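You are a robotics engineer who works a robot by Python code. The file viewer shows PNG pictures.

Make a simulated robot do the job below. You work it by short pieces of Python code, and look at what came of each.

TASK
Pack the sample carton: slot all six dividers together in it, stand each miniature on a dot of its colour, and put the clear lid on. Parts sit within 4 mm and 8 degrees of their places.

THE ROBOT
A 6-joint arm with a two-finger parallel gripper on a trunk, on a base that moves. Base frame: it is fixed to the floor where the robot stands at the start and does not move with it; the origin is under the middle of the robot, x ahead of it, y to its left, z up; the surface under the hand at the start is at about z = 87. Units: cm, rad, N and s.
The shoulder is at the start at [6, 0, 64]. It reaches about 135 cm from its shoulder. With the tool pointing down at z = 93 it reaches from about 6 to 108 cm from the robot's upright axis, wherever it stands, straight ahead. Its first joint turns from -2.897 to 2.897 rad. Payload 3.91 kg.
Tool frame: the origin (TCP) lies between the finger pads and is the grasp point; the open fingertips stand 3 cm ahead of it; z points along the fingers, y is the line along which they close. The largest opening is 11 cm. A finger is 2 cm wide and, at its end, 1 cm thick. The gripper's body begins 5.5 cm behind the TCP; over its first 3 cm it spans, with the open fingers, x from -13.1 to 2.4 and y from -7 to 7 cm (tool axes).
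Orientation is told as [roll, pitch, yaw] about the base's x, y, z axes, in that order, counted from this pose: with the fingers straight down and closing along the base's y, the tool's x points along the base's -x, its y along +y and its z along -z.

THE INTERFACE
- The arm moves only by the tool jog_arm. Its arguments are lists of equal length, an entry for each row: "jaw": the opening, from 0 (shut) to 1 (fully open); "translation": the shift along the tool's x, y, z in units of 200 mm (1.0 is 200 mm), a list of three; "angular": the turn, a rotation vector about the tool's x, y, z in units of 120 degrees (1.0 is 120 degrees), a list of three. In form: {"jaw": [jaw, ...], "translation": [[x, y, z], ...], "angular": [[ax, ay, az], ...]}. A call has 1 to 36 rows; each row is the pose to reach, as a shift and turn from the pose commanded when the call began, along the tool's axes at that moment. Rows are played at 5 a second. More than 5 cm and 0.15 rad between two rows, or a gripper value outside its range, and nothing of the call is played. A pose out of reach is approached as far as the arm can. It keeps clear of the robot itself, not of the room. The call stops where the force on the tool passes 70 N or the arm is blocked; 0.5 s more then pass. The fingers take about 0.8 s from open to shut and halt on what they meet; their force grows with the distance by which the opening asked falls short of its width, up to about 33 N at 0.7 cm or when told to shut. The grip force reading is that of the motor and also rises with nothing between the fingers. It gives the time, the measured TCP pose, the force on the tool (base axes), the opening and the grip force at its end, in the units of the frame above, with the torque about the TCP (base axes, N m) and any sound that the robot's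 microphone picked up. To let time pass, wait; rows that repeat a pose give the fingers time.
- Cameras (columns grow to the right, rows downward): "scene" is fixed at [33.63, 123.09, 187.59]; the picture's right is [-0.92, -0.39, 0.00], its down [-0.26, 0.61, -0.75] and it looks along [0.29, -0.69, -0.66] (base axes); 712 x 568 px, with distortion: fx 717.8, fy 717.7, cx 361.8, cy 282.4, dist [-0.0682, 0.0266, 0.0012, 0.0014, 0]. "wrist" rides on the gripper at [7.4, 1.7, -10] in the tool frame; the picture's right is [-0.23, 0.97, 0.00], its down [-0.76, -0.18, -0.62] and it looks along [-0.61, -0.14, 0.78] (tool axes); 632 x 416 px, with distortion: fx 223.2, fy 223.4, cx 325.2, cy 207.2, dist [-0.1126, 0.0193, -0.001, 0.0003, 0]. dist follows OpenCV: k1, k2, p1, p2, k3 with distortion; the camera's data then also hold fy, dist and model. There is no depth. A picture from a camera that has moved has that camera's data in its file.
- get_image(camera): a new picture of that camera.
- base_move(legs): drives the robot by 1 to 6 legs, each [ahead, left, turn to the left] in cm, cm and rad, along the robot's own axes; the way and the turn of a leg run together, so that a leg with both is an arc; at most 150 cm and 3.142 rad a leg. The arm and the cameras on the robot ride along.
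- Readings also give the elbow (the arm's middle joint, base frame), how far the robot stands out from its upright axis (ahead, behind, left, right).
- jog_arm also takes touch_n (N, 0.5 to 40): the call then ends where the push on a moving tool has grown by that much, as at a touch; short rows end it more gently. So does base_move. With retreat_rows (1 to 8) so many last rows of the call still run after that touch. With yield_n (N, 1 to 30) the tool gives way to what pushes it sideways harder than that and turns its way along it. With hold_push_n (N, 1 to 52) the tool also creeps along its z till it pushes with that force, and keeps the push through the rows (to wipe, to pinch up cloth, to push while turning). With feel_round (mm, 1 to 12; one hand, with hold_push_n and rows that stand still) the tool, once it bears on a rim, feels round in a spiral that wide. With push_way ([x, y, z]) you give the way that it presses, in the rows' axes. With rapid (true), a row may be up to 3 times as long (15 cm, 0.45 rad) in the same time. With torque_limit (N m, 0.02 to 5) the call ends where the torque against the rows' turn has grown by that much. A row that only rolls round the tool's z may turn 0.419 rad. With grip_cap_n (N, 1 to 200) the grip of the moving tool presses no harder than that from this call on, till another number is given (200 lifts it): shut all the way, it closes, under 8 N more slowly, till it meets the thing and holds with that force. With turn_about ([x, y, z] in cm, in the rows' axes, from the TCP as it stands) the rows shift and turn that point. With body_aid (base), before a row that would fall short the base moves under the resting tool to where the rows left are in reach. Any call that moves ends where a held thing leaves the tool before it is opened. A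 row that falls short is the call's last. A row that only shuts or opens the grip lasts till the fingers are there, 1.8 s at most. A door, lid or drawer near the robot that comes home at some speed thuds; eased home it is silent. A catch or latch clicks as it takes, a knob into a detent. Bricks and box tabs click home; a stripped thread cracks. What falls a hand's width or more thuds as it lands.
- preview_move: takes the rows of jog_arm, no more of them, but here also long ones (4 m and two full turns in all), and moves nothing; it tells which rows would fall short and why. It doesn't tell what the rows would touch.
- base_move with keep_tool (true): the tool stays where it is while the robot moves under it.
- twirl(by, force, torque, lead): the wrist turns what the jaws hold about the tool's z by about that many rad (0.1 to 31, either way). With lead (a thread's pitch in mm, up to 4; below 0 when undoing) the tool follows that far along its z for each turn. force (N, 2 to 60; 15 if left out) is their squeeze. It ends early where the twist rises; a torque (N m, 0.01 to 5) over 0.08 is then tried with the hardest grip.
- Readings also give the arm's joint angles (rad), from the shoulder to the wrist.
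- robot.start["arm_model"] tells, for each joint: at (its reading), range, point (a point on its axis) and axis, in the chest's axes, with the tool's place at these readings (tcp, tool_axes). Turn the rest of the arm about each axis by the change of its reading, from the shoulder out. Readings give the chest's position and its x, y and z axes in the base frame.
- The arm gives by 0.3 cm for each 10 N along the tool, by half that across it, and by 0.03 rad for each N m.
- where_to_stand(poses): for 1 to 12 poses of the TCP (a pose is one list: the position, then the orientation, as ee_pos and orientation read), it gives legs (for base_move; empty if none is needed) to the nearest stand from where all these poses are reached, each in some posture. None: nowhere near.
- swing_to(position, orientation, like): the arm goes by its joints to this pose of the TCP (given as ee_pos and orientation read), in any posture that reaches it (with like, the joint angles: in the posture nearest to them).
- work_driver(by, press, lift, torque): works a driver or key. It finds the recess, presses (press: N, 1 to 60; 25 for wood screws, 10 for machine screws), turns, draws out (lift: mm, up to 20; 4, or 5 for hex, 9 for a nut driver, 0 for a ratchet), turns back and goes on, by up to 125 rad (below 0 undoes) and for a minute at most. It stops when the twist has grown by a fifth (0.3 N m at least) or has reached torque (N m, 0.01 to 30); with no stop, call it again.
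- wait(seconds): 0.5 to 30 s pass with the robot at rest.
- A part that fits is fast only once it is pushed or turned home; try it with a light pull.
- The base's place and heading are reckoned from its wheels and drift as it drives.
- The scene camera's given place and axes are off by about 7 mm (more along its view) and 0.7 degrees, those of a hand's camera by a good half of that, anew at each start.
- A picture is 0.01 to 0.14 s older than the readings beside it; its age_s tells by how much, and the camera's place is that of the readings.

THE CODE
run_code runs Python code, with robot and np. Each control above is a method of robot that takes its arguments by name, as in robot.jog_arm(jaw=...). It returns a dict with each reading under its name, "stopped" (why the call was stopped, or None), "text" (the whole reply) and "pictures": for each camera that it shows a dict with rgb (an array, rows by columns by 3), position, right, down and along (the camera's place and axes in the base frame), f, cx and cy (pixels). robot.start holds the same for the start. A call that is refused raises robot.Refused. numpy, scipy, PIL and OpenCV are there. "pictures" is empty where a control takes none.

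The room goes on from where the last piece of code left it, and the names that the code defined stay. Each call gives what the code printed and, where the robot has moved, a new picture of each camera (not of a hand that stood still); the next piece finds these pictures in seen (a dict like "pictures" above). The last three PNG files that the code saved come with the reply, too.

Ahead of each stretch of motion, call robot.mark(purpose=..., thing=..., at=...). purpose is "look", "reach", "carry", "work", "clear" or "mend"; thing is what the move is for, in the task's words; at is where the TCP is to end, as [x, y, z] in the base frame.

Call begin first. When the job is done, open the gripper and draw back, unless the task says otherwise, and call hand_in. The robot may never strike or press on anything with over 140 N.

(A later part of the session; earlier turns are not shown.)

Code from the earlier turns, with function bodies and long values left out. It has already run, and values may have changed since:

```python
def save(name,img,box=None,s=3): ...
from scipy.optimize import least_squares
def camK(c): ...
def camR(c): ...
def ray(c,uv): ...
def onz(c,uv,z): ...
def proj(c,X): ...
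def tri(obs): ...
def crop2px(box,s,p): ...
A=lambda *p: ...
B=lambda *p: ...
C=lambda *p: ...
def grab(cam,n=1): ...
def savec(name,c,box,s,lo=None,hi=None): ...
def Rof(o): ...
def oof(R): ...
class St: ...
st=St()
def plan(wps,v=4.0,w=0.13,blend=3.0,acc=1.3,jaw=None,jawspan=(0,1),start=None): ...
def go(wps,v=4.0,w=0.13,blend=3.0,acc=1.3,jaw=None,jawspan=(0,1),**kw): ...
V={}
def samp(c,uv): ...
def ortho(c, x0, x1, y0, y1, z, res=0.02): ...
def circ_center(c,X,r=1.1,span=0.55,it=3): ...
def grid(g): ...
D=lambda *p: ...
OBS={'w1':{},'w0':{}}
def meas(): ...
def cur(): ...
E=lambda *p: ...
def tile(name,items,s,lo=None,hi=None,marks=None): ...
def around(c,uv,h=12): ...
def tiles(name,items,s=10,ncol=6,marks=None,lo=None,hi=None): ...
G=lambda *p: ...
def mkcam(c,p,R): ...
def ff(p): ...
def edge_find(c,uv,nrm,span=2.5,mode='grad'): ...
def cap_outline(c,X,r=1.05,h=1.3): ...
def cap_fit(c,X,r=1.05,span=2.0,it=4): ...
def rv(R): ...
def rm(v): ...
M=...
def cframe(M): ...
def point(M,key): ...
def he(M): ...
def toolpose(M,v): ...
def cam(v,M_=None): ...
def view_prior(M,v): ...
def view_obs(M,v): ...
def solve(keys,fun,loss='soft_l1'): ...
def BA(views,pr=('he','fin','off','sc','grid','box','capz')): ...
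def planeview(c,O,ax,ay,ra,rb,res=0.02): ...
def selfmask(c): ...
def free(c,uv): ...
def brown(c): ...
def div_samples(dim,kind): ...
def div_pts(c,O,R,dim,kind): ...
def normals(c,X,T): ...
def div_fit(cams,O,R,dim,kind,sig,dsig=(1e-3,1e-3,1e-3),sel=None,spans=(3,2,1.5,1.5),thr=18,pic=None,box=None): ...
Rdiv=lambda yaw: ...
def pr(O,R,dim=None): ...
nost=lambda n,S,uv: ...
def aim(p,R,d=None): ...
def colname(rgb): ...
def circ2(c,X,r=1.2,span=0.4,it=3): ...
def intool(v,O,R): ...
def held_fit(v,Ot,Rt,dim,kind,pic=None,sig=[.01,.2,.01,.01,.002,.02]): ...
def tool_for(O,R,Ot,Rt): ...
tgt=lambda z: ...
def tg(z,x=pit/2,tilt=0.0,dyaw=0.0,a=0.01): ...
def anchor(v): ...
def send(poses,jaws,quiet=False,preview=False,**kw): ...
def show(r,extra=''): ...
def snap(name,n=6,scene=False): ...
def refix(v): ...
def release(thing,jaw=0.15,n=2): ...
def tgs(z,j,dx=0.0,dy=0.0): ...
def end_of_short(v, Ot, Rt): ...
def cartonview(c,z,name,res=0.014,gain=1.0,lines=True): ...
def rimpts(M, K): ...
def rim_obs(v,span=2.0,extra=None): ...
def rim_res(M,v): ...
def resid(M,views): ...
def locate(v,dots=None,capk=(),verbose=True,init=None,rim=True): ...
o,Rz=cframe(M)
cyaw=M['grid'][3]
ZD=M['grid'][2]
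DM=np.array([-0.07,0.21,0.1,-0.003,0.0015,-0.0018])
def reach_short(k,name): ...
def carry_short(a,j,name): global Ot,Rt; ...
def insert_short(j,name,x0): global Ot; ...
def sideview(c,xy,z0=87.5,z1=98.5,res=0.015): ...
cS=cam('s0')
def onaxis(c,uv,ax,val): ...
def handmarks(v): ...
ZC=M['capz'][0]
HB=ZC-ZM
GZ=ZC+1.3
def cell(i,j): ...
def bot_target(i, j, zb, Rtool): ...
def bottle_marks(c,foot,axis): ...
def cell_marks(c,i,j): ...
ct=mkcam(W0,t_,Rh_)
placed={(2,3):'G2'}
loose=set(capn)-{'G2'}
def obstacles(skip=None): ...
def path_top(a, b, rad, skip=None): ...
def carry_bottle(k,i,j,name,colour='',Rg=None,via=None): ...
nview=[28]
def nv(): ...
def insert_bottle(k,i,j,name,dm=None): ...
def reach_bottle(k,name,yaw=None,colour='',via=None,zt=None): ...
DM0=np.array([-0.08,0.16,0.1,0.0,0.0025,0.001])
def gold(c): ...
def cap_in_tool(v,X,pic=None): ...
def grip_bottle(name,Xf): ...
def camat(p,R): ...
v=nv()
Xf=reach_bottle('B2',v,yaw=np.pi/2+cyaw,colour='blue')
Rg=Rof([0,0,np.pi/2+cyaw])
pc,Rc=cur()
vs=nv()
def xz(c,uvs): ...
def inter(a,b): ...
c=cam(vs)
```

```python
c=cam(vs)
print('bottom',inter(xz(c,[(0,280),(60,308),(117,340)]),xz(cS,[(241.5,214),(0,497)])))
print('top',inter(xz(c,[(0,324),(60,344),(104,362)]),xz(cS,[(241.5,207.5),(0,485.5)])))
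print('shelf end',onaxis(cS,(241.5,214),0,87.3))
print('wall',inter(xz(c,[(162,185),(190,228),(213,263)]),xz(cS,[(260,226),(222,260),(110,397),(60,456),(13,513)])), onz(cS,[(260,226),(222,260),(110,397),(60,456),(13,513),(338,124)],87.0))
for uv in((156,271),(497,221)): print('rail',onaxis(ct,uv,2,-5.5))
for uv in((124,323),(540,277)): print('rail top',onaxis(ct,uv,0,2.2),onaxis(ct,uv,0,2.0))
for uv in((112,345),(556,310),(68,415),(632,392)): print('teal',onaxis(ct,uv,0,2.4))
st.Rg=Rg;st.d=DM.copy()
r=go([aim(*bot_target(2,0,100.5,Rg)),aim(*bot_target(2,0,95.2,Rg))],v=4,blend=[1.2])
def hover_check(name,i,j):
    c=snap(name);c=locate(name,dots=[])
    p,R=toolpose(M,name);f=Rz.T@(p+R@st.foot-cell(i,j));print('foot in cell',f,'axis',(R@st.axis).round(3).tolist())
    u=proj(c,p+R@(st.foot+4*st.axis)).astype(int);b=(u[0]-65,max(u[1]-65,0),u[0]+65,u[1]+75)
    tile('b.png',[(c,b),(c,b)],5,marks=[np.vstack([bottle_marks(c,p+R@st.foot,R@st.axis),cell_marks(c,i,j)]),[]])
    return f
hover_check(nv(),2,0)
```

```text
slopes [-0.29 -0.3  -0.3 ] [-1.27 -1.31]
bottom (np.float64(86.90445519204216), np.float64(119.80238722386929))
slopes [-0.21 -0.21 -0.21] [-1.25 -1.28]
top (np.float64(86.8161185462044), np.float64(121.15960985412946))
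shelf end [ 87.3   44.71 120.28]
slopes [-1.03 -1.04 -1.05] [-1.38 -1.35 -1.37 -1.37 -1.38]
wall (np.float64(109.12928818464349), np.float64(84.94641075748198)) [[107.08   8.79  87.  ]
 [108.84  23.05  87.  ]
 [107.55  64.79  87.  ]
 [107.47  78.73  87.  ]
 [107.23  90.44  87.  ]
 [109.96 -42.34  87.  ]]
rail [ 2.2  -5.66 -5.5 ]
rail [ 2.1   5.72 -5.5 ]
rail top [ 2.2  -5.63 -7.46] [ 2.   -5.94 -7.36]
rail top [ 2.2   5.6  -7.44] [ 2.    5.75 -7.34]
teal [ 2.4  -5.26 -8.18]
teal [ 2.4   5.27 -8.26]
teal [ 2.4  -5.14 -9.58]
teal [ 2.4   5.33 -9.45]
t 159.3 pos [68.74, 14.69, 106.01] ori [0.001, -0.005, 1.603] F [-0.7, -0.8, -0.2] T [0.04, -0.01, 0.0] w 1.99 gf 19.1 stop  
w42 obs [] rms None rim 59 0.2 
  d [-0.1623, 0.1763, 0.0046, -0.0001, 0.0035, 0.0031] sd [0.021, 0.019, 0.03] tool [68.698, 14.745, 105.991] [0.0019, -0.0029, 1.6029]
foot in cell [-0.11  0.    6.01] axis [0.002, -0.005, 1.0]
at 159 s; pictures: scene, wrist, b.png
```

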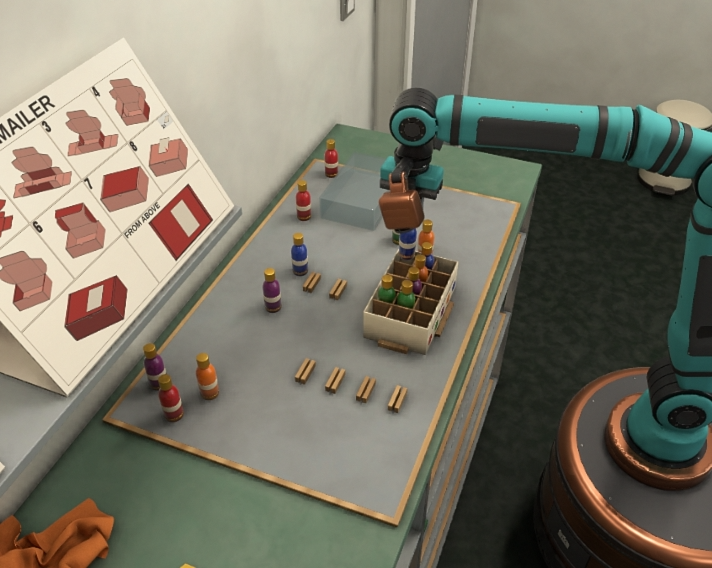

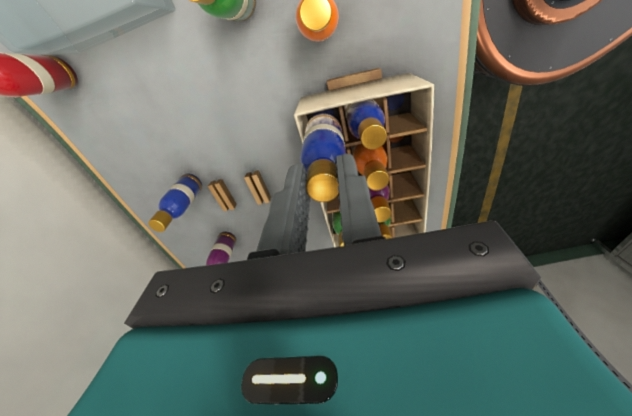

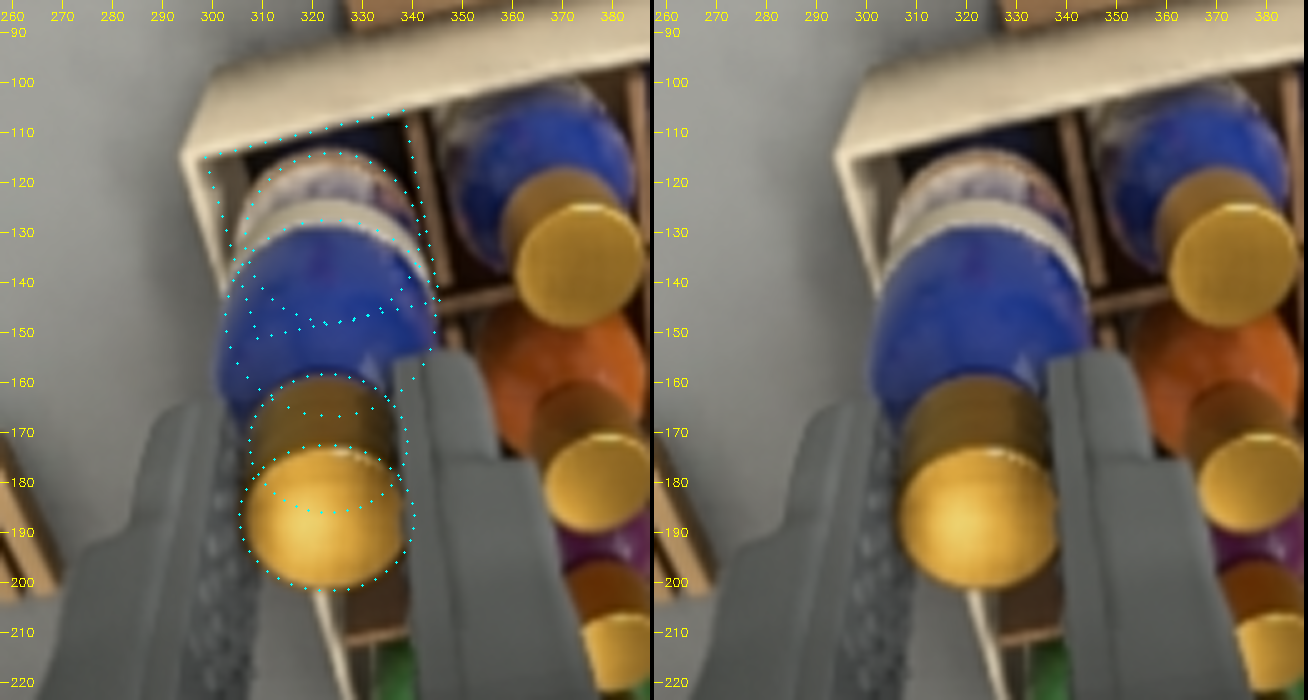

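```python
insert_bottle('B2',2,0,nv(),dm=DM)
AM=robot.start['arm_model'];JP=np.array(AM['point']);JA=np.array(AM['axis']);Q0=np.array(AM['at']);RNG=np.array(AM['range']);ACT=[0,1,3,4,5,6]
CH_p=np.array([6.24,0.1,63.92]);CH_R=rm([0.0005,0.0033,0])
def fk(q):
    R=np.eye(3);t=np.zeros(3);pts=[];axs=[]
    for k in range(7):
        pts.append(CH_p+CH_R@(R@JP[k]+t));axs.append(CH_R@R@JA[k])
        if k!=2:
            Rk=rm(JA[k]/np.linalg.norm(JA[k])*(q[k]-Q0[k]));t=R@(JP[k]-Rk@JP[k])+t;R=R@Rk
    return CH_p+CH_R@(R@np.array(AM['tcp'])+t),CH_R@R@np.array(AM['tool_axes']).T,np.array(pts),np.array(axs)
def ik(p,R,q0):
    def f(x):
        q=np.zeros(7);q[ACT]=x;pp,RR,_,_=fk(q);return np.r_[pp-p,30*rv(RR@R.T)]
    x0=np.clip(np.array(q0)[ACT],RNG[ACT,0]+1e-3,RNG[ACT,1]-1e-3)
    s=least_squares(f,x0,bounds=(RNG[ACT,0],RNG[ACT,1]));q=np.zeros(7);q[ACT]=s.x;return q,np.linalg.norm(s.fun)
def boxpts(x0,x1,y0,y1,z0,z1,h=1.0):
    g=[np.linspace(a,b,max(2,int(abs(b-a)/h)+2)) for a,b in((x0,x1),(y0,y1),(z0,z1))]
    Pp=np.stack(np.meshgrid(*g,indexing='ij'),-1);m=np.zeros(Pp.shape[:3],bool);m[[0,-1]]=1;m[:,[0,-1]]=1;m[:,:,[0,-1]]=1;return Pp[m]
def cylpts(a,b,r,n=16,h=1.5):
    a,b=np.array(a,float),np.array(b,float);d=(b-a)/np.linalg.norm(b-a);u=np.cross(d,[0.3,0.5,0.8]);u/=np.linalg.norm(u);w_=np.cross(d,u);th=np.linspace(0,2*np.pi,n,endpoint=False)
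    return np.vstack([a+(b-a)*t+r*(np.cos(th)[:,None]*u+np.sin(th)[:,None]*w_) for t in np.linspace(0,1,int(np.linalg.norm(b-a)/h)+2)])
sph=np.array([[np.cos(a)*np.cos(e),np.sin(a)*np.cos(e),np.sin(e)] for e in np.linspace(-1.4,1.4,7) for a in np.linspace(0,6.28,12)])
HAND={'rail':boxpts(-2.2,2.2,-5.75,5.75,-5.5,-7.5),'teal':boxpts(-2.4,2.4,-5.3,5.3,-7.5,-10.5),'motor':boxpts(-4.3,-2,-1.8,1.8,-6,-11),'flange':cylpts([0,0,-10],[0,0,-17],3.5),
'copper':np.vstack([boxpts(-13.1,-9,-3.3,3.3,-5.5,-12),boxpts(-10.5,-3,-1.3,1.3,-12,-14.5)]),'camera':np.vstack([np.array([8.1,1.9,-11.0])+2.2*sph,cylpts([3,0.7,-13],[8,1.9,-11.5],0.7)])}
def fingers(w): return np.vstack([boxpts(-1,1,s*w/2,s*(w/2+th),z0,z1,0.5) for s in(-1,1) for th,z0,z1 in((1.0,3,0),(1.45,0,-5.5))])
def body(p,R,q,w):
    d={k:p+v@R.T for k,v in HAND.items()};d['fingers']=p+fingers(w)@R.T
    pp,RR,pts,axs=fk(q);wc=p-20.5*R[:,2]
    d['wrist']=cylpts(wc-5*axs[5],wc+5*axs[5],4.3);d['forearm']=cylpts(wc-3*axs[4],wc-42*axs[4],4.5,h=3);d['elbow']=cylpts(pts[3]-7*axs[3],pts[3]+7*axs[3],6)
    return d
def sdbox(Pp,lo,hi):
    q=np.maximum(np.array(lo)-Pp,Pp-np.array(hi));return np.linalg.norm(np.maximum(q,0),axis=1)+np.minimum(q.max(1),0)
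Rroom=rm([0,0,0.025])
def room(Pp,skip=(),lid=True):
    Lr=(Pp-[0,50,0])@Rroom;Lc=(Pp-o)@Rz;d={}
    d['shelf']=sdbox(Lr,[86.9,-8,119.6],[120,100,160]);d['wall']=107.6-Lr[:,0]
    d['table']=np.minimum(sdbox(Lr,[47.5,-95,0],[120,100,87.1]),sdbox(Lr,[50.6,-73,0],[106,19.5,88.1]))
    d['carton']=sdbox(Lc,[-6.4,-10.5,0],[6.4,10.5,94.85])
    d['stands']=np.minimum(sdbox(Lc,[-6.5,20,0],[14.5,25.6,89.3]),sdbox(Lc,[14.5,-2.6,0],[23.5,2.6,89.3]))
    if lid: d['lid']=sdbox(Lc,[16.5,-44.5,0],[31,-21.5,93.9])
    items=[(k,M['cap',k],ZC) for k in loose]+[(k,cell(*ij)[:2],ZD+HB) for ij,k in placed.items()]
    for k,xy,zt in items:
        if k in skip: continue
        rr=np.linalg.norm(Pp[:,:2]-xy,axis=1)
        f=lambda r0,z0:np.hypot(np.maximum(rr-r0,0),np.maximum(Pp[:,2]-z0,0))+np.minimum(np.maximum(rr-r0,Pp[:,2]-z0),0)
        d[k]=np.minimum(f(1.05,zt),f(1.7,zt-2.6))
    return d
def clearance(poses,jaws=None,held=None,skip=(),q=None,n=7,lid=True):
    q=np.array(st.r['joint angles']) if q is None else q;worst={};emax=0;dq=0
    for m,(p,R) in enumerate(poses):
        q2,e=ik(np.array(p),R,q);emax=max(emax,e);dq=max(dq,np.abs(q2-q).max()) if m else 0;q=q2
        b=body(np.array(p),R,q,11*(st.jaw if jaws is None else jaws[m]))
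        if held is not None: b['held']=p+held@R.T
        for part,Pp in b.items():
            for ob,d in room(Pp,skip,lid).items():
                k=(part,ob);x=float(d.min())
                if k not in worst or x<worst[k][0]: worst[k]=(round(x,1),m)
    print('ik err',round(emax,2),'max dq',round(dq,2),'q end',q.round(2),sorted(worst.items(),key=lambda kv:kv[1][0])[:n]);return q
p,R=toolpose(M,'w41');b=body(p,R,np.array(V['w41']['q']),2.0)
sc=grab('scene',4);p,R=toolpose(M,'w%d'%nview[0]);q=np.array(st.r['joint angles']);print(fk(q)[0],p);b=body(p,R,q,2.0)
tile('a.png',[(sc,(340,80,712,300))],4,marks=[proj(cS,np.vstack(list(b.values())))])
```

```text
t 163.3 pos [68.86, 14.55, 100.04] ori [0.003, -0.004, 1.603] F [0.3, -0.9, 1.2] T [-0.05, 0.0, 0.02] w 1.99 gf 19.4 stop stopped in row 17: the force on the tool changed by as much as was asked; the commanded po 
seated: foot in cell [-0.02 -0.01  0.08] d [-0.121, 0.15, 0.091, 0.001, 0.005, 0.006]
[ 68.56  14.74 100.29] [ 68.8   14.74 100.06]
at 163 s; pictures: scene, wrist, a.png
```

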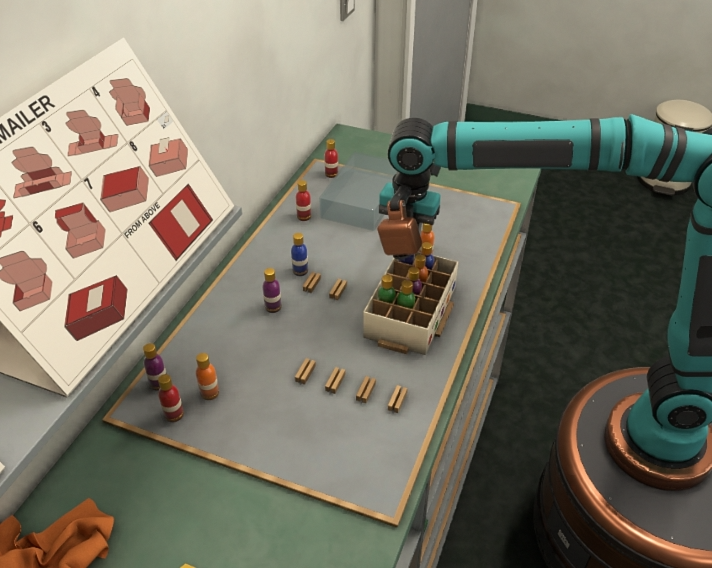

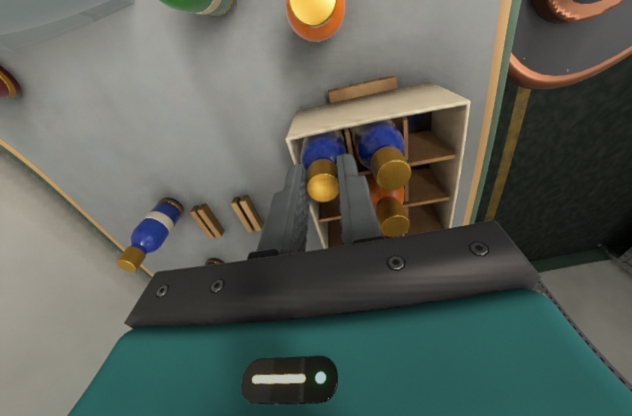

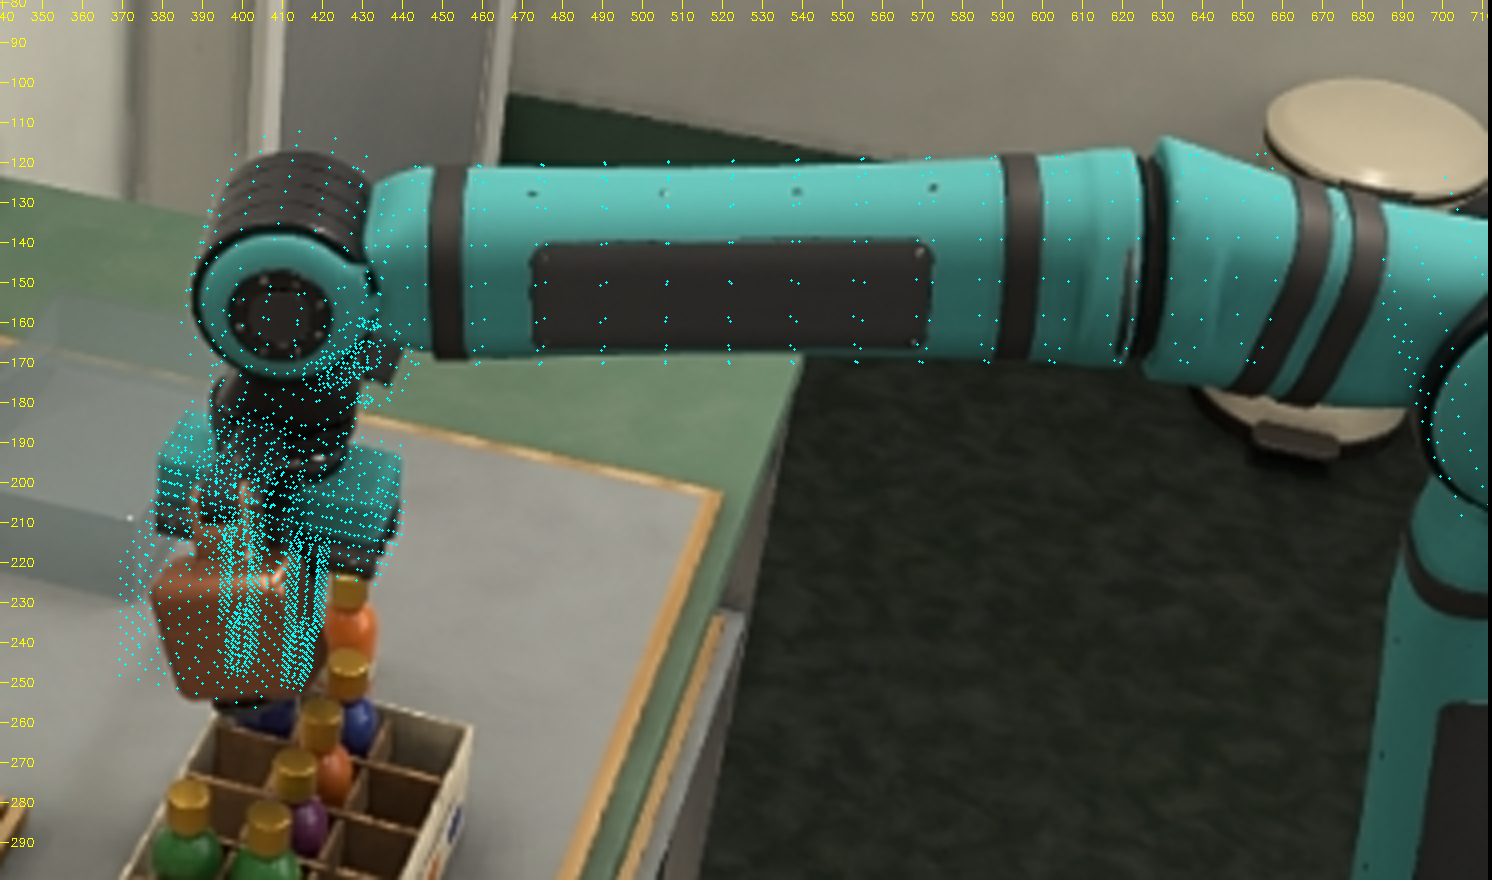

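```python
HAND['copper']=np.vstack([boxpts(-13.1,-9,-3.0,4.5,-5.5,-12),boxpts(-10.5,-3,-1.3,2.3,-12,-14.5)])
def held_pts():
    return np.vstack([cylpts(st.foot,st.foot+6.8*st.axis,1.7,12,1.0),cylpts(st.foot+7*st.axis,st.foot+9.6*st.axis,1.05,8)])
_pt=path_top
def path_top(a,b,rad,skip=None):
    z=_pt(a,b,rad,skip);t=np.linspace(0,1,60)[:,None];L=(np.array(a[:2])+(np.array(b[:2])-a[:2])*t-o[:2])@Rz[:2,:2]
    if ((L[:,0]>16.5-rad)&(L[:,0]<31+rad)&(L[:,1]<-21.5+rad)).any(): z=max(z,93.9)
    return z
Y90=np.pi/2+cyaw;DM=np.array([-0.11,0.17,0.08,-0.001,0.003,0.001])
def reach_bottle(k,name,yaw=None,colour='',via=None,zt=None,dm=None):
    yaw=cyaw if yaw is None else yaw
    X=point(M,('cap',k));ya=[0,0,yaw];p,R=cur();st.d=(DM0 if dm is None else dm).copy()
    zt=max(ZD+HB,ZC)+3+1.3 if zt is None else zt
    robot.mark(purpose='reach',thing=colour+' miniature',at=[X[0],X[1],GZ])
    wp=[(np.r_[p[:2],103.3],R)]+(via or [])+[aim([X[0],X[1],zt],ya),aim([X[0],X[1],GZ],ya)]
    ps,js=plan(wp,v=4.2,w=0.135,blend=[1.2]+[6]*len(via or [])+[1.5],jaw=0.34,jawspan=(0.2,0.6))
    clearance(ps,js,skip=(k,),n=4)
    r=send(ps,js,grip_cap_n=200)
    c=snap(name);c=locate(name,dots=[],rim=np.linalg.norm(X[:2]-o[:2])<22,verbose=False)
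    Xf,r_,e=cap_in_tool(name,X)
    assert abs(r_-1.02)<0.08 and e<0.6
    return Xf
release('blue miniature',0.255)
v=nv();Xf=reach_bottle('R1',v,yaw=Y90,colour='red',dm=DM,zt=102.5);grip_bottle(v,Xf)
pc,Rc=cur();Rg=Rof([0,0,Y90]);loose.discard('R1')
wp=[(np.r_[pc[:2],104],Rc),([95,8,109.5],Rc),aim(*bot_target(2,4,100.2,Rg)),aim(*bot_target(2,4,95.2,Rg))]
ps,js=plan(wp,v=4,blend=[2,4,1.2]);clearance(ps,js,held=held_pts());send(ps,js,preview=True)
```

```text
t 164.0 pos [68.87, 14.57, 100.01] ori [0.003, -0.003, 1.593] F [0.3, 0.2, 0.4] T [-0.01, 0.03, 0.0] w 2.82 gf 0.0 stop  
   mean force [0.08, -0.05, 0.13]
ik err 0.0 max dq 0.13 q end [-0.03  0.63  0.    0.84  0.    1.67 -1.57] [(('fingers', 'B2'), (0.2, 0)), (('fingers', 'B3'), (0.8, 0)), (('fingers', 'lid'), (2.0, 11)), (('fingers', 'O2'), (2.8, 0))]
t 167.6 pos [98.67, 2.66, 98.92] ori [-0.003, -0.001, 1.592] F [-0.3, 0.5, -0.1] T [0.02, 0.03, 0.0] w 3.68 gf 0.0 stop  
cap [98.63  2.77 97.64] r 1.018 e 0.17 in tool [-0.1   0.01  1.3 ]
t 169.0 pos [98.62, 2.64, 98.92] ori [-0.001, 0.0, 1.592] F [-0.3, 0.0, 0.8] T [0.03, -0.02, -0.02] w 1.99 gf 19.6 stop  
   mean force [0.17, 0.14, 0.06]
ik err 0.0 max dq 0.1 q end [-0.46  0.18  0.    1.39  0.    1.58 -1.14] [(('held', 'carton'), (0.3, 15)), (('held', 'G2'), (0.5, 14)), (('held', 'table'), (0.8, 0)), (('held', 'lid'), (0.9, 2)), (('held', 'G3'), (2.4, 15)), (('fingers', 'lid'), (3.1, 0)), (('rail', 'wall'), (4.4, 1))]
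every row is in reach
at 169 s; pictures: scene, wrist
```

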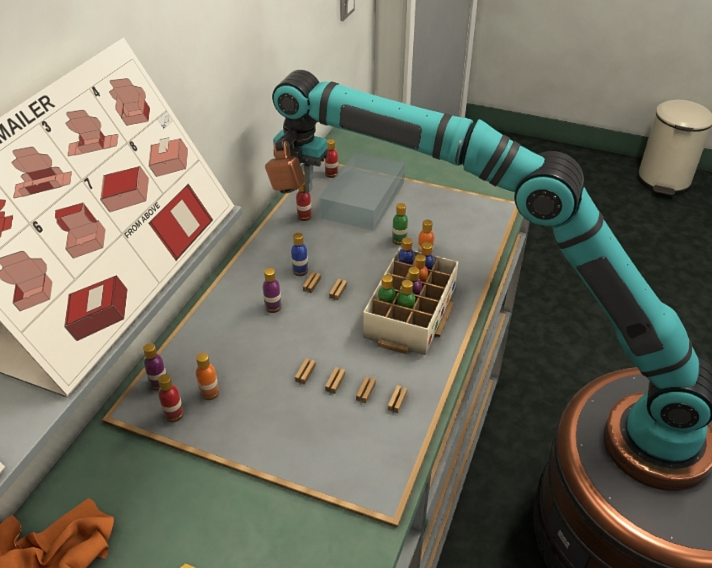

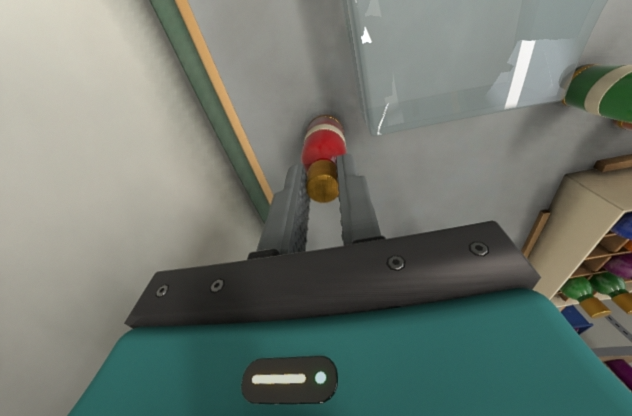

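```python
VL1=v;tile('a.png',[(cam(v),(330,0,632,160))],5.2,70,200)
robot.mark(purpose='carry',thing='red miniature',at=bot_target(2,4,ZD,Rg)[0].tolist());st.Rg=Rg
r=send(ps,js)
hover_check(nv(),2,4)
```

```text
t 173.2 pos [68.43, 31.17, 106.22] ori [0.005, -0.004, 1.6] F [0.3, 0.5, -1.0] T [0.04, 0.01, 0.01] w 1.99 gf 19.7 stop  
w45 obs [] rms None rim 49 0.15 
  d [-0.043, 0.2154, 0.1425, 0.0021, 0.0024, -0.0031] sd [0.023, 0.025, 0.024] tool [68.411, 31.218, 106.163] [0.0027, -0.0027, 1.6001]
foot in cell [0.01 0.07 6.17] axis [0.006, -0.002, 1.0]
at 173 s; pictures: scene, wrist, a.png, b.png
```

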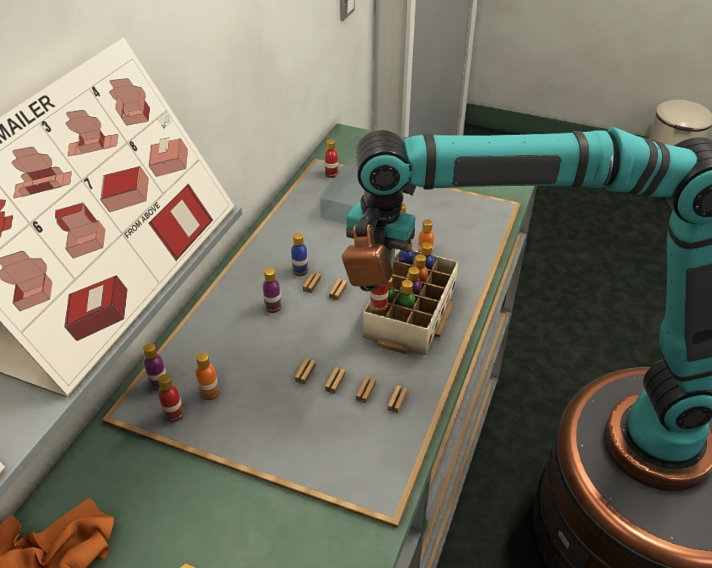

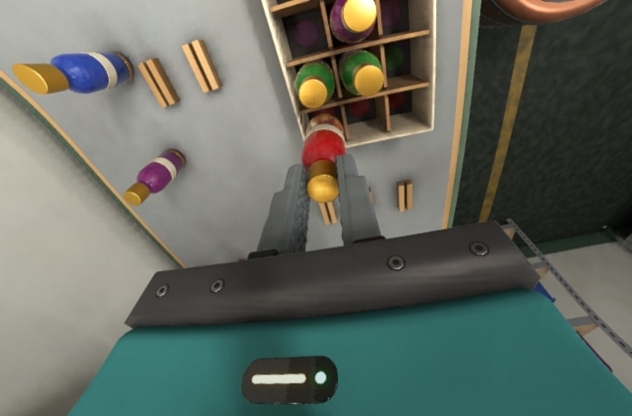

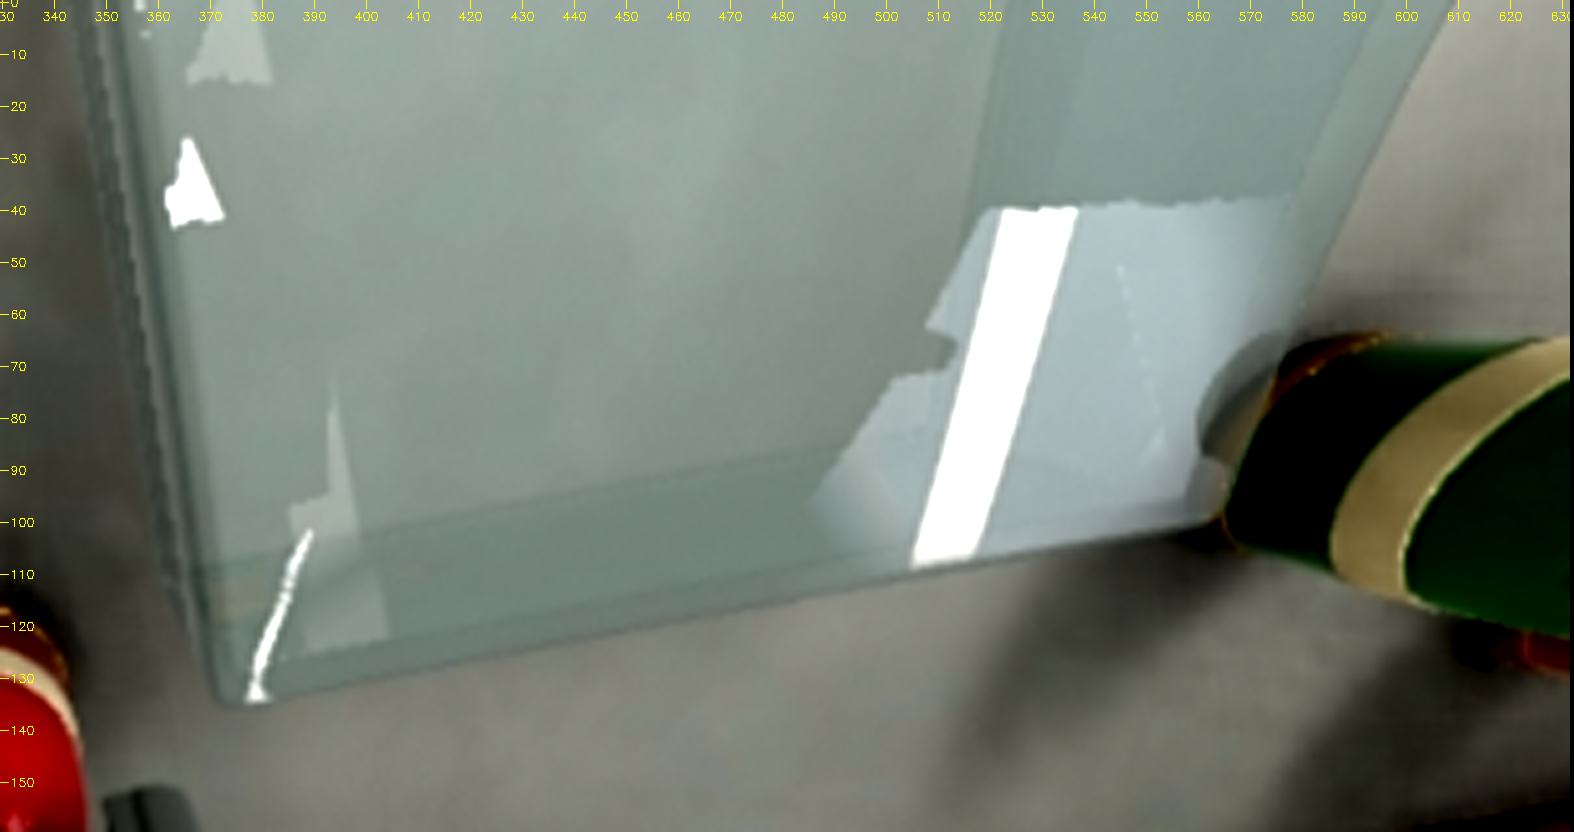

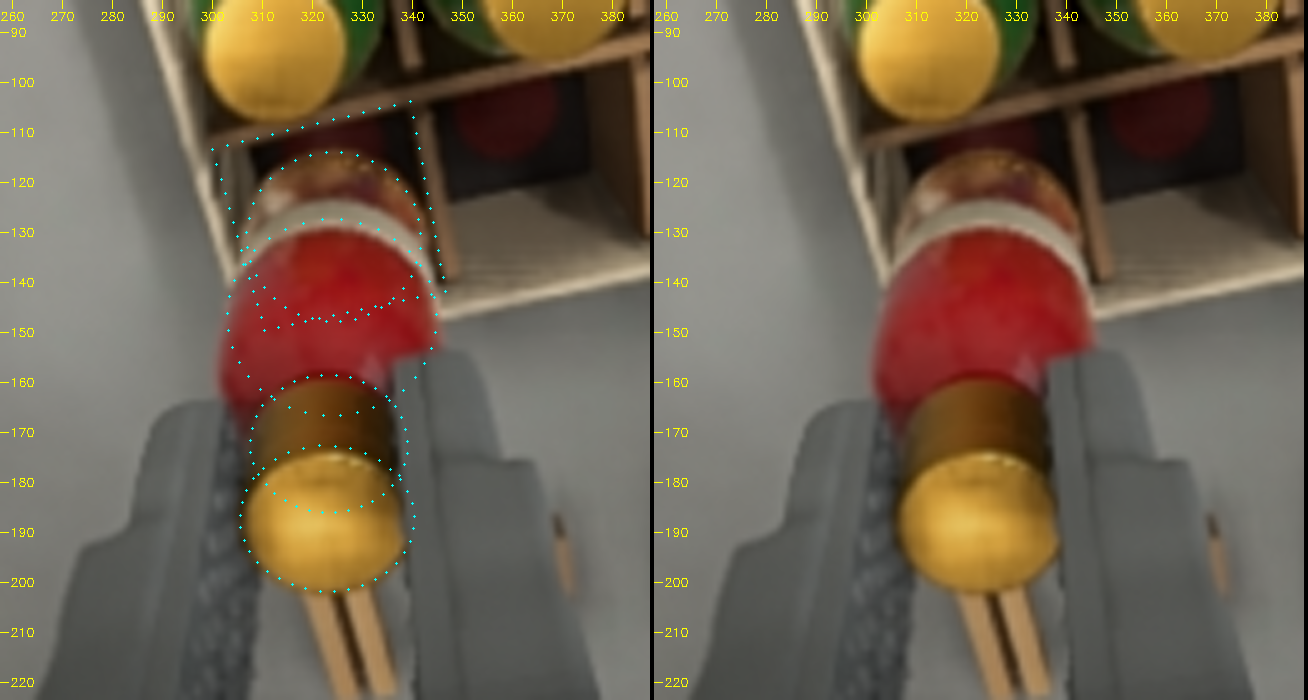

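```python
insert_bottle('R1',2,4,nv(),dm=DM)
release('red miniature',0.255)
v=nv();Xf=reach_bottle('R2',v,yaw=Y90,colour='red',dm=DM,zt=102.0);VL2=v;grip_bottle(v,Xf)
pc,Rc=cur();loose.discard('R2')
wp=[(np.r_[pc[:2],103.5],Rc),([97.6,-14,107],Rc),([90,-4,109.5],Rc),aim(*bot_target(1,4,100.3,Rg)),aim(*bot_target(1,4,95.2,Rg))]
ps,js=plan(wp,v=4.2,blend=[1.5,2,4,1.2]);clearance(ps,js,held=held_pts());send(ps,js,preview=True)
tile('a.png',[(cam(v),(320,30,632,290))],5,70,200)
```

```text
t 177.2 pos [68.4, 30.89, 100.17] ori [0.005, -0.004, 1.6] F [0.3, 0.7, -1.4] T [0.0, 0.01, 0.0] w 1.99 gf 19.1 stop stopped in row 17: the force on the tool changed by as much as was asked; the commanded po 
seated: foot in cell [-0.01 -0.06  0.07] d [-0.031, 0.101, 0.091, 0.004, 0.007, 0.001]
t 177.9 pos [68.36, 31.11, 100.02] ori [0.0, 0.005, 1.6] F [-0.4, 0.0, 0.9] T [-0.01, -0.01, -0.01] w 2.8 gf 0.0 stop  
   mean force [-0.09, -0.2, -0.62]
ik err 0.0 max dq 0.14 q end [ 0.18  0.72  0.    0.68  0.    1.74 -1.77] [(('fingers', 'R1'), (0.3, 0)), (('fingers', 'G2'), (1.5, 2)), (('fingers', 'lid'), (2.2, 17)), (('fingers', 'G3'), (2.3, 0))]
t 182.9 pos [100.26, -16.71, 98.75] ori [-0.001, -0.004, 1.595] F [-1.3, -0.9, 1.5] T [0.02, 0.0, 0.0] w 3.71 gf 0.0 stop  
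cap [100.25 -16.31  97.64] r 1.02 e 0.14 in tool [-0.19  0.06  1.18]
t 184.0 pos [100.3, -16.45, 98.77] ori [0.001, -0.004, 1.595] F [0.2, 0.5, -0.7] T [-0.02, -0.01, 0.05] w 2.0 gf 19.7 stop  
   mean force [0.18, -0.28, -0.08]
ik err 0.0 max dq 0.13 q end [-0.49  0.11  0.    1.47 -0.    1.56 -1.11] [(('held', 'carton'), (0.4, 19)), (('held', 'G3'), (0.5, 18)), (('held', 'R1'), (0.6, 18)), (('held', 'table'), (0.9, 0)), (('held', 'lid'), (1.0, 2)), (('held', 'G2'), (1.4, 15)), (('held', 'P3'), (2.4, 15))]
every row is in reach
at 184 s; pictures: scene, wrist, a.png
```

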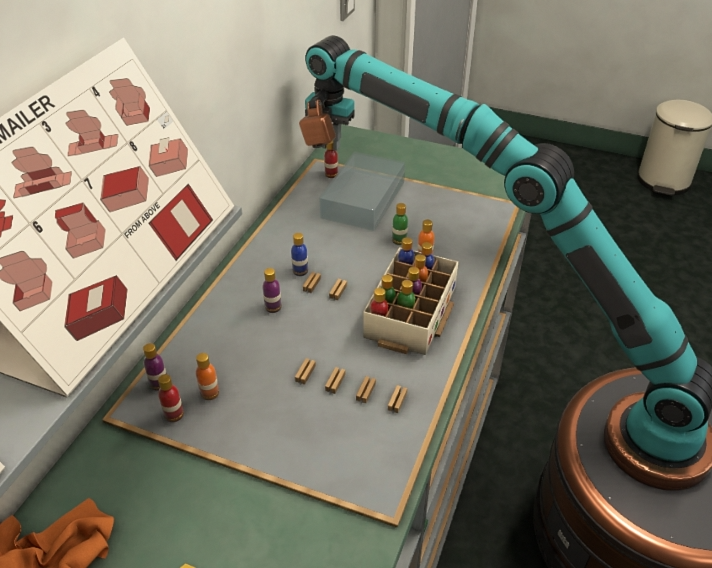

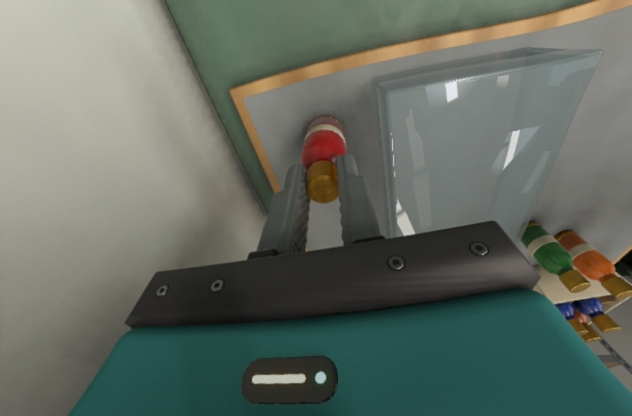

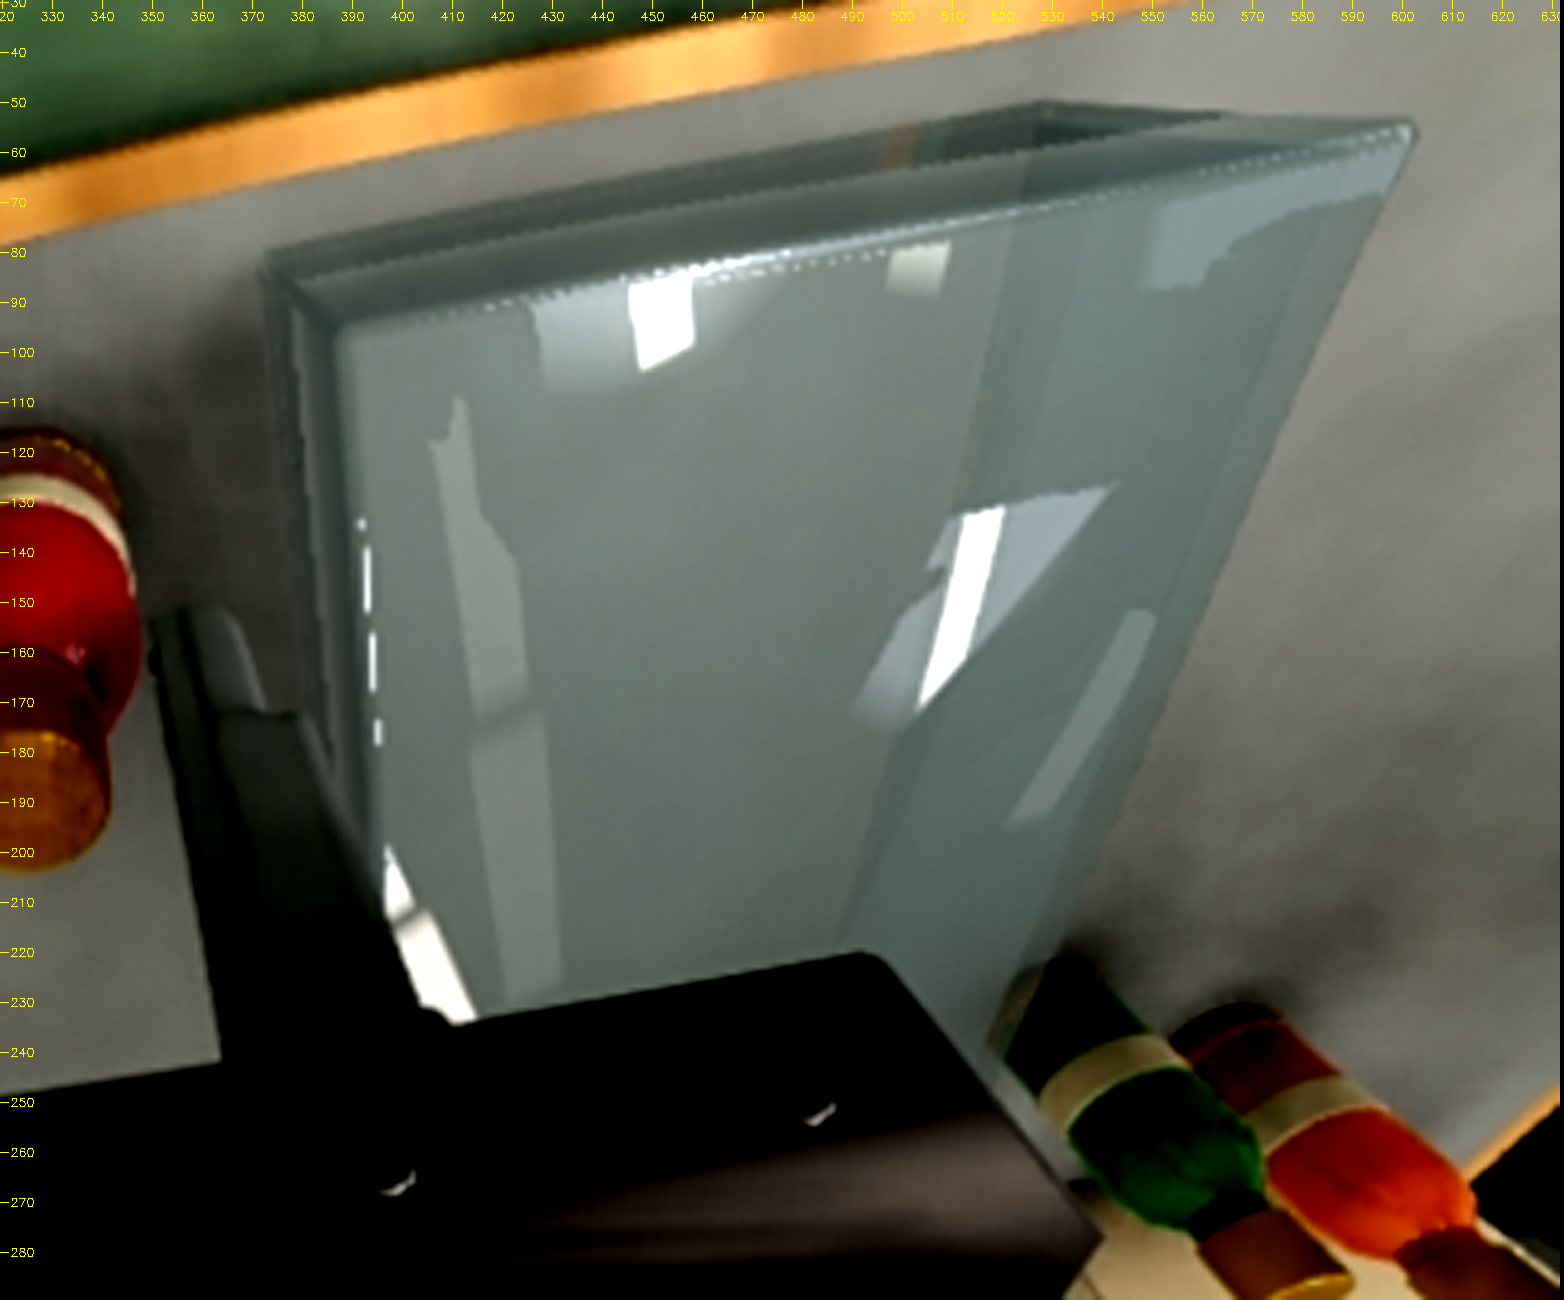

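```python
robot.mark(purpose='carry',thing='red miniature',at=bot_target(1,4,ZD,Rg)[0].tolist());st.Rg=Rg
r=send(ps,js)
hover_check(nv(),1,4)
```

```text
t 189.3 pos [64.35, 31.08, 106.07] ori [0.001, -0.002, 1.595] F [0.1, 0.1, -1.3] T [-0.03, 0.0, 0.02] w 2.0 gf 19.3 stop  
w48 obs [] rms None rim 39 0.13 
  d [-0.0527, 0.1538, 0.0696, 0.0017, 0.0018, -0.0054] sd [0.019, 0.027, 0.024] tool [64.285, 31.171, 106.09] [0.0005, -0.0009, 1.5947]
foot in cell [0.02 0.   6.22] axis [0.002, 0.001, 1.0]
at 189 s; pictures: scene, wrist, b.png
```

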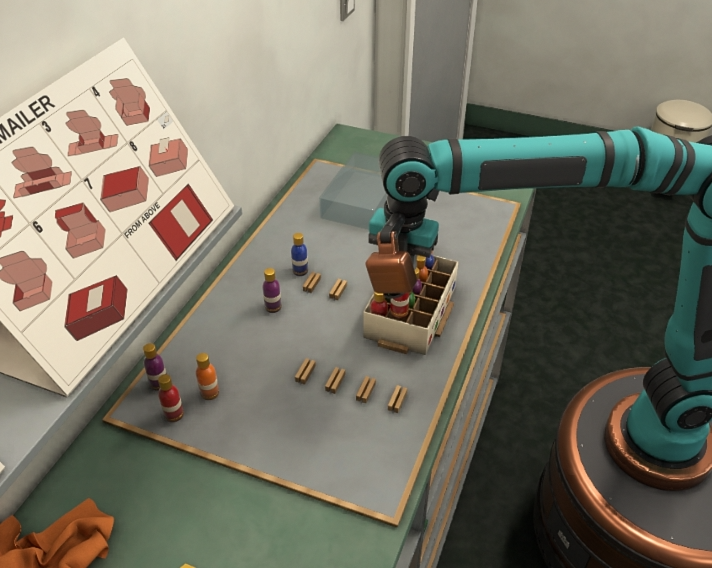

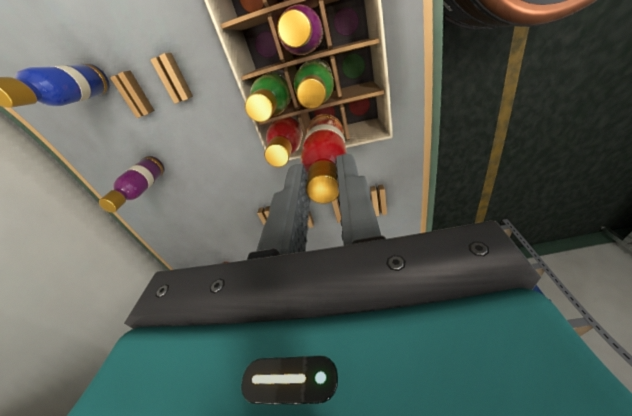

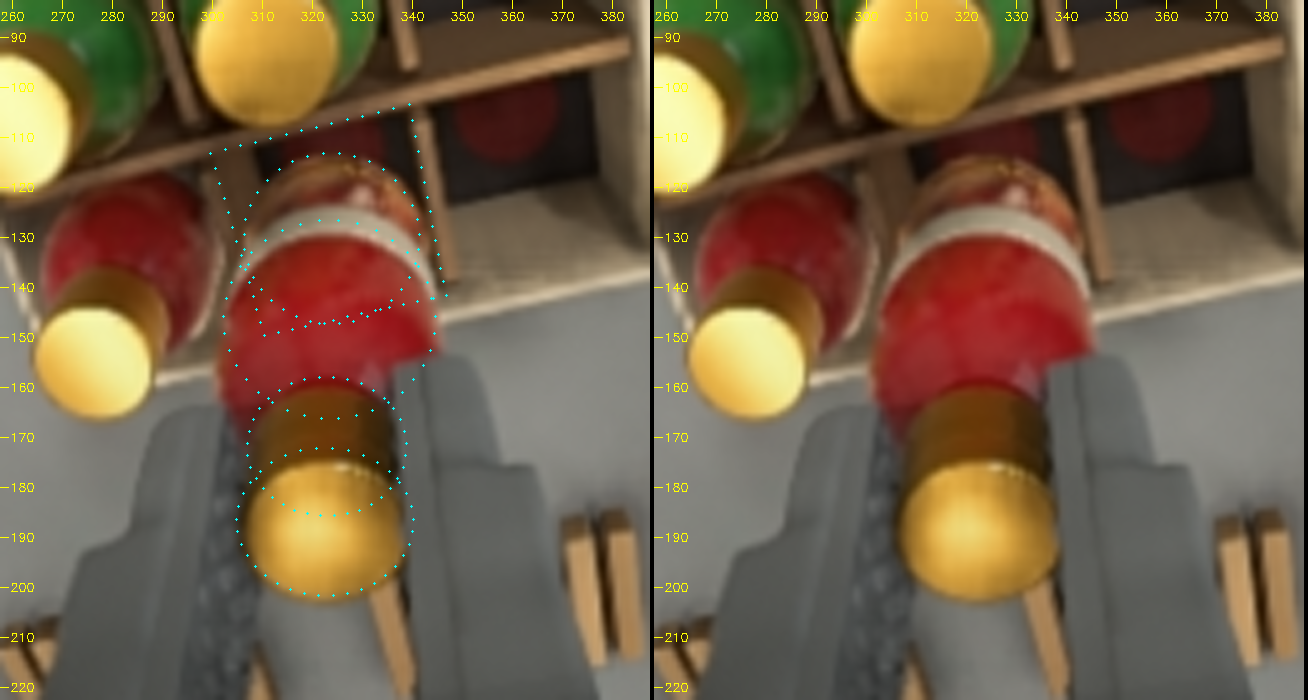

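```python
def label_fit(v,foot,axis):
    c=cam(v);p,R=toolpose(M,v);w_=dict(c);a=c['avg'].min(-1);w_['avg']=np.stack([a,0*a,0*a],-1)
    F=p+R@foot;ax=R@axis;d=c['position']-F;d-=ax*(d@ax);D_=np.linalg.norm(d);d/=D_;e=np.cross(ax,d);th=np.linspace(-1.1,1.1,25);x=np.zeros(2)
    def pts(x,h): return F+x[0]*d+x[1]*e+ax*h+1.7*(np.cos(th)[:,None]*d+np.sin(th)[:,None]*e)
    T=-np.sin(th)[:,None]*d+np.cos(th)[:,None]*e
    for sp in(2.5,1.5,1.2):
        uv,n=normals(c,pts(x,3.72),T);n*=np.sign(((proj(c,pts(x,4.0))-uv)*n).sum(1))[:,None]
        t=np.arange(-sp-1,sp+1.01,0.1);I=samp(w_,uv[:,None]+n[:,None]*t[None,:,None])[...,0];g=np.clip(I[:,:-10]-I[:,10:],0,None);tt=t[5:-5]
        k=g.argmax(1);ok=(g.max(1)>15)&free(c,uv)&(k>0)&(k<len(tt)-1);ww=np.clip(g-0.6*g.max(1,keepdims=True),0,None)+1e-9;tg_=uv+n*((ww*tt).sum(1)/ww.sum(1))[:,None]
        s=least_squares(lambda x:np.r_[((proj(c,pts(x,3.72))-tg_)*n).sum(1)[ok],x/1.0],x,loss='soft_l1',f_scale=0.3);x=s.x
    return R.T@(x[0]*d+x[1]*e),int(ok.sum()),np.sqrt(np.mean(s.fun**2))
for vv,k in(('w24','G2'),('w28','G3'),('w31','P3'),('w34','B3'),('w37','O2'),('w40','B2'),('w44','R1'),('w47','R2')):
    p,R=toolpose(M,vv);Xc,_,_=cap_fit(gold(cam(vv)),point(M,('cap',k)),1.05,span=5,it=5);print(vv,label_fit(vv,R.T@(Xc-[0,0,HB]-p),R.T@[0,0,1]))
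dlt=label_fit('w48',st.foot,st.axis);print(dlt)
```

```text
w24 (array([-0.12, -0.05,  0.  ]), 23, np.float64(0.2369642566921201))
w28 (array([-0.12, -0.03, -0.  ]), 22, np.float64(0.24878333801711575))
w31 (array([-0.14, -0.03, -0.  ]), 24, np.float64(0.15645689610497884))
w34 (array([-0.15, -0.04, -0.  ]), 24, np.float64(0.1850847656240262))
w37 (array([-0.15, -0.03, -0.  ]), 22, np.float64(0.20508558399644625))
w40 (array([-0.13, -0.03, -0.  ]), 25, np.float64(0.12013347718535698))
w44 (array([-0.12, -0.05,  0.  ]), 23, np.float64(0.12854877213489851))
w47 (array([-0.11, -0.04,  0.  ]), 24, np.float64(0.1716277493350286))
(array([-0.25, -0.01,  0.  ]), 25, np.float64(0.12340044339420639))
at 189 s; pictures: none, as the robot has not moved
```

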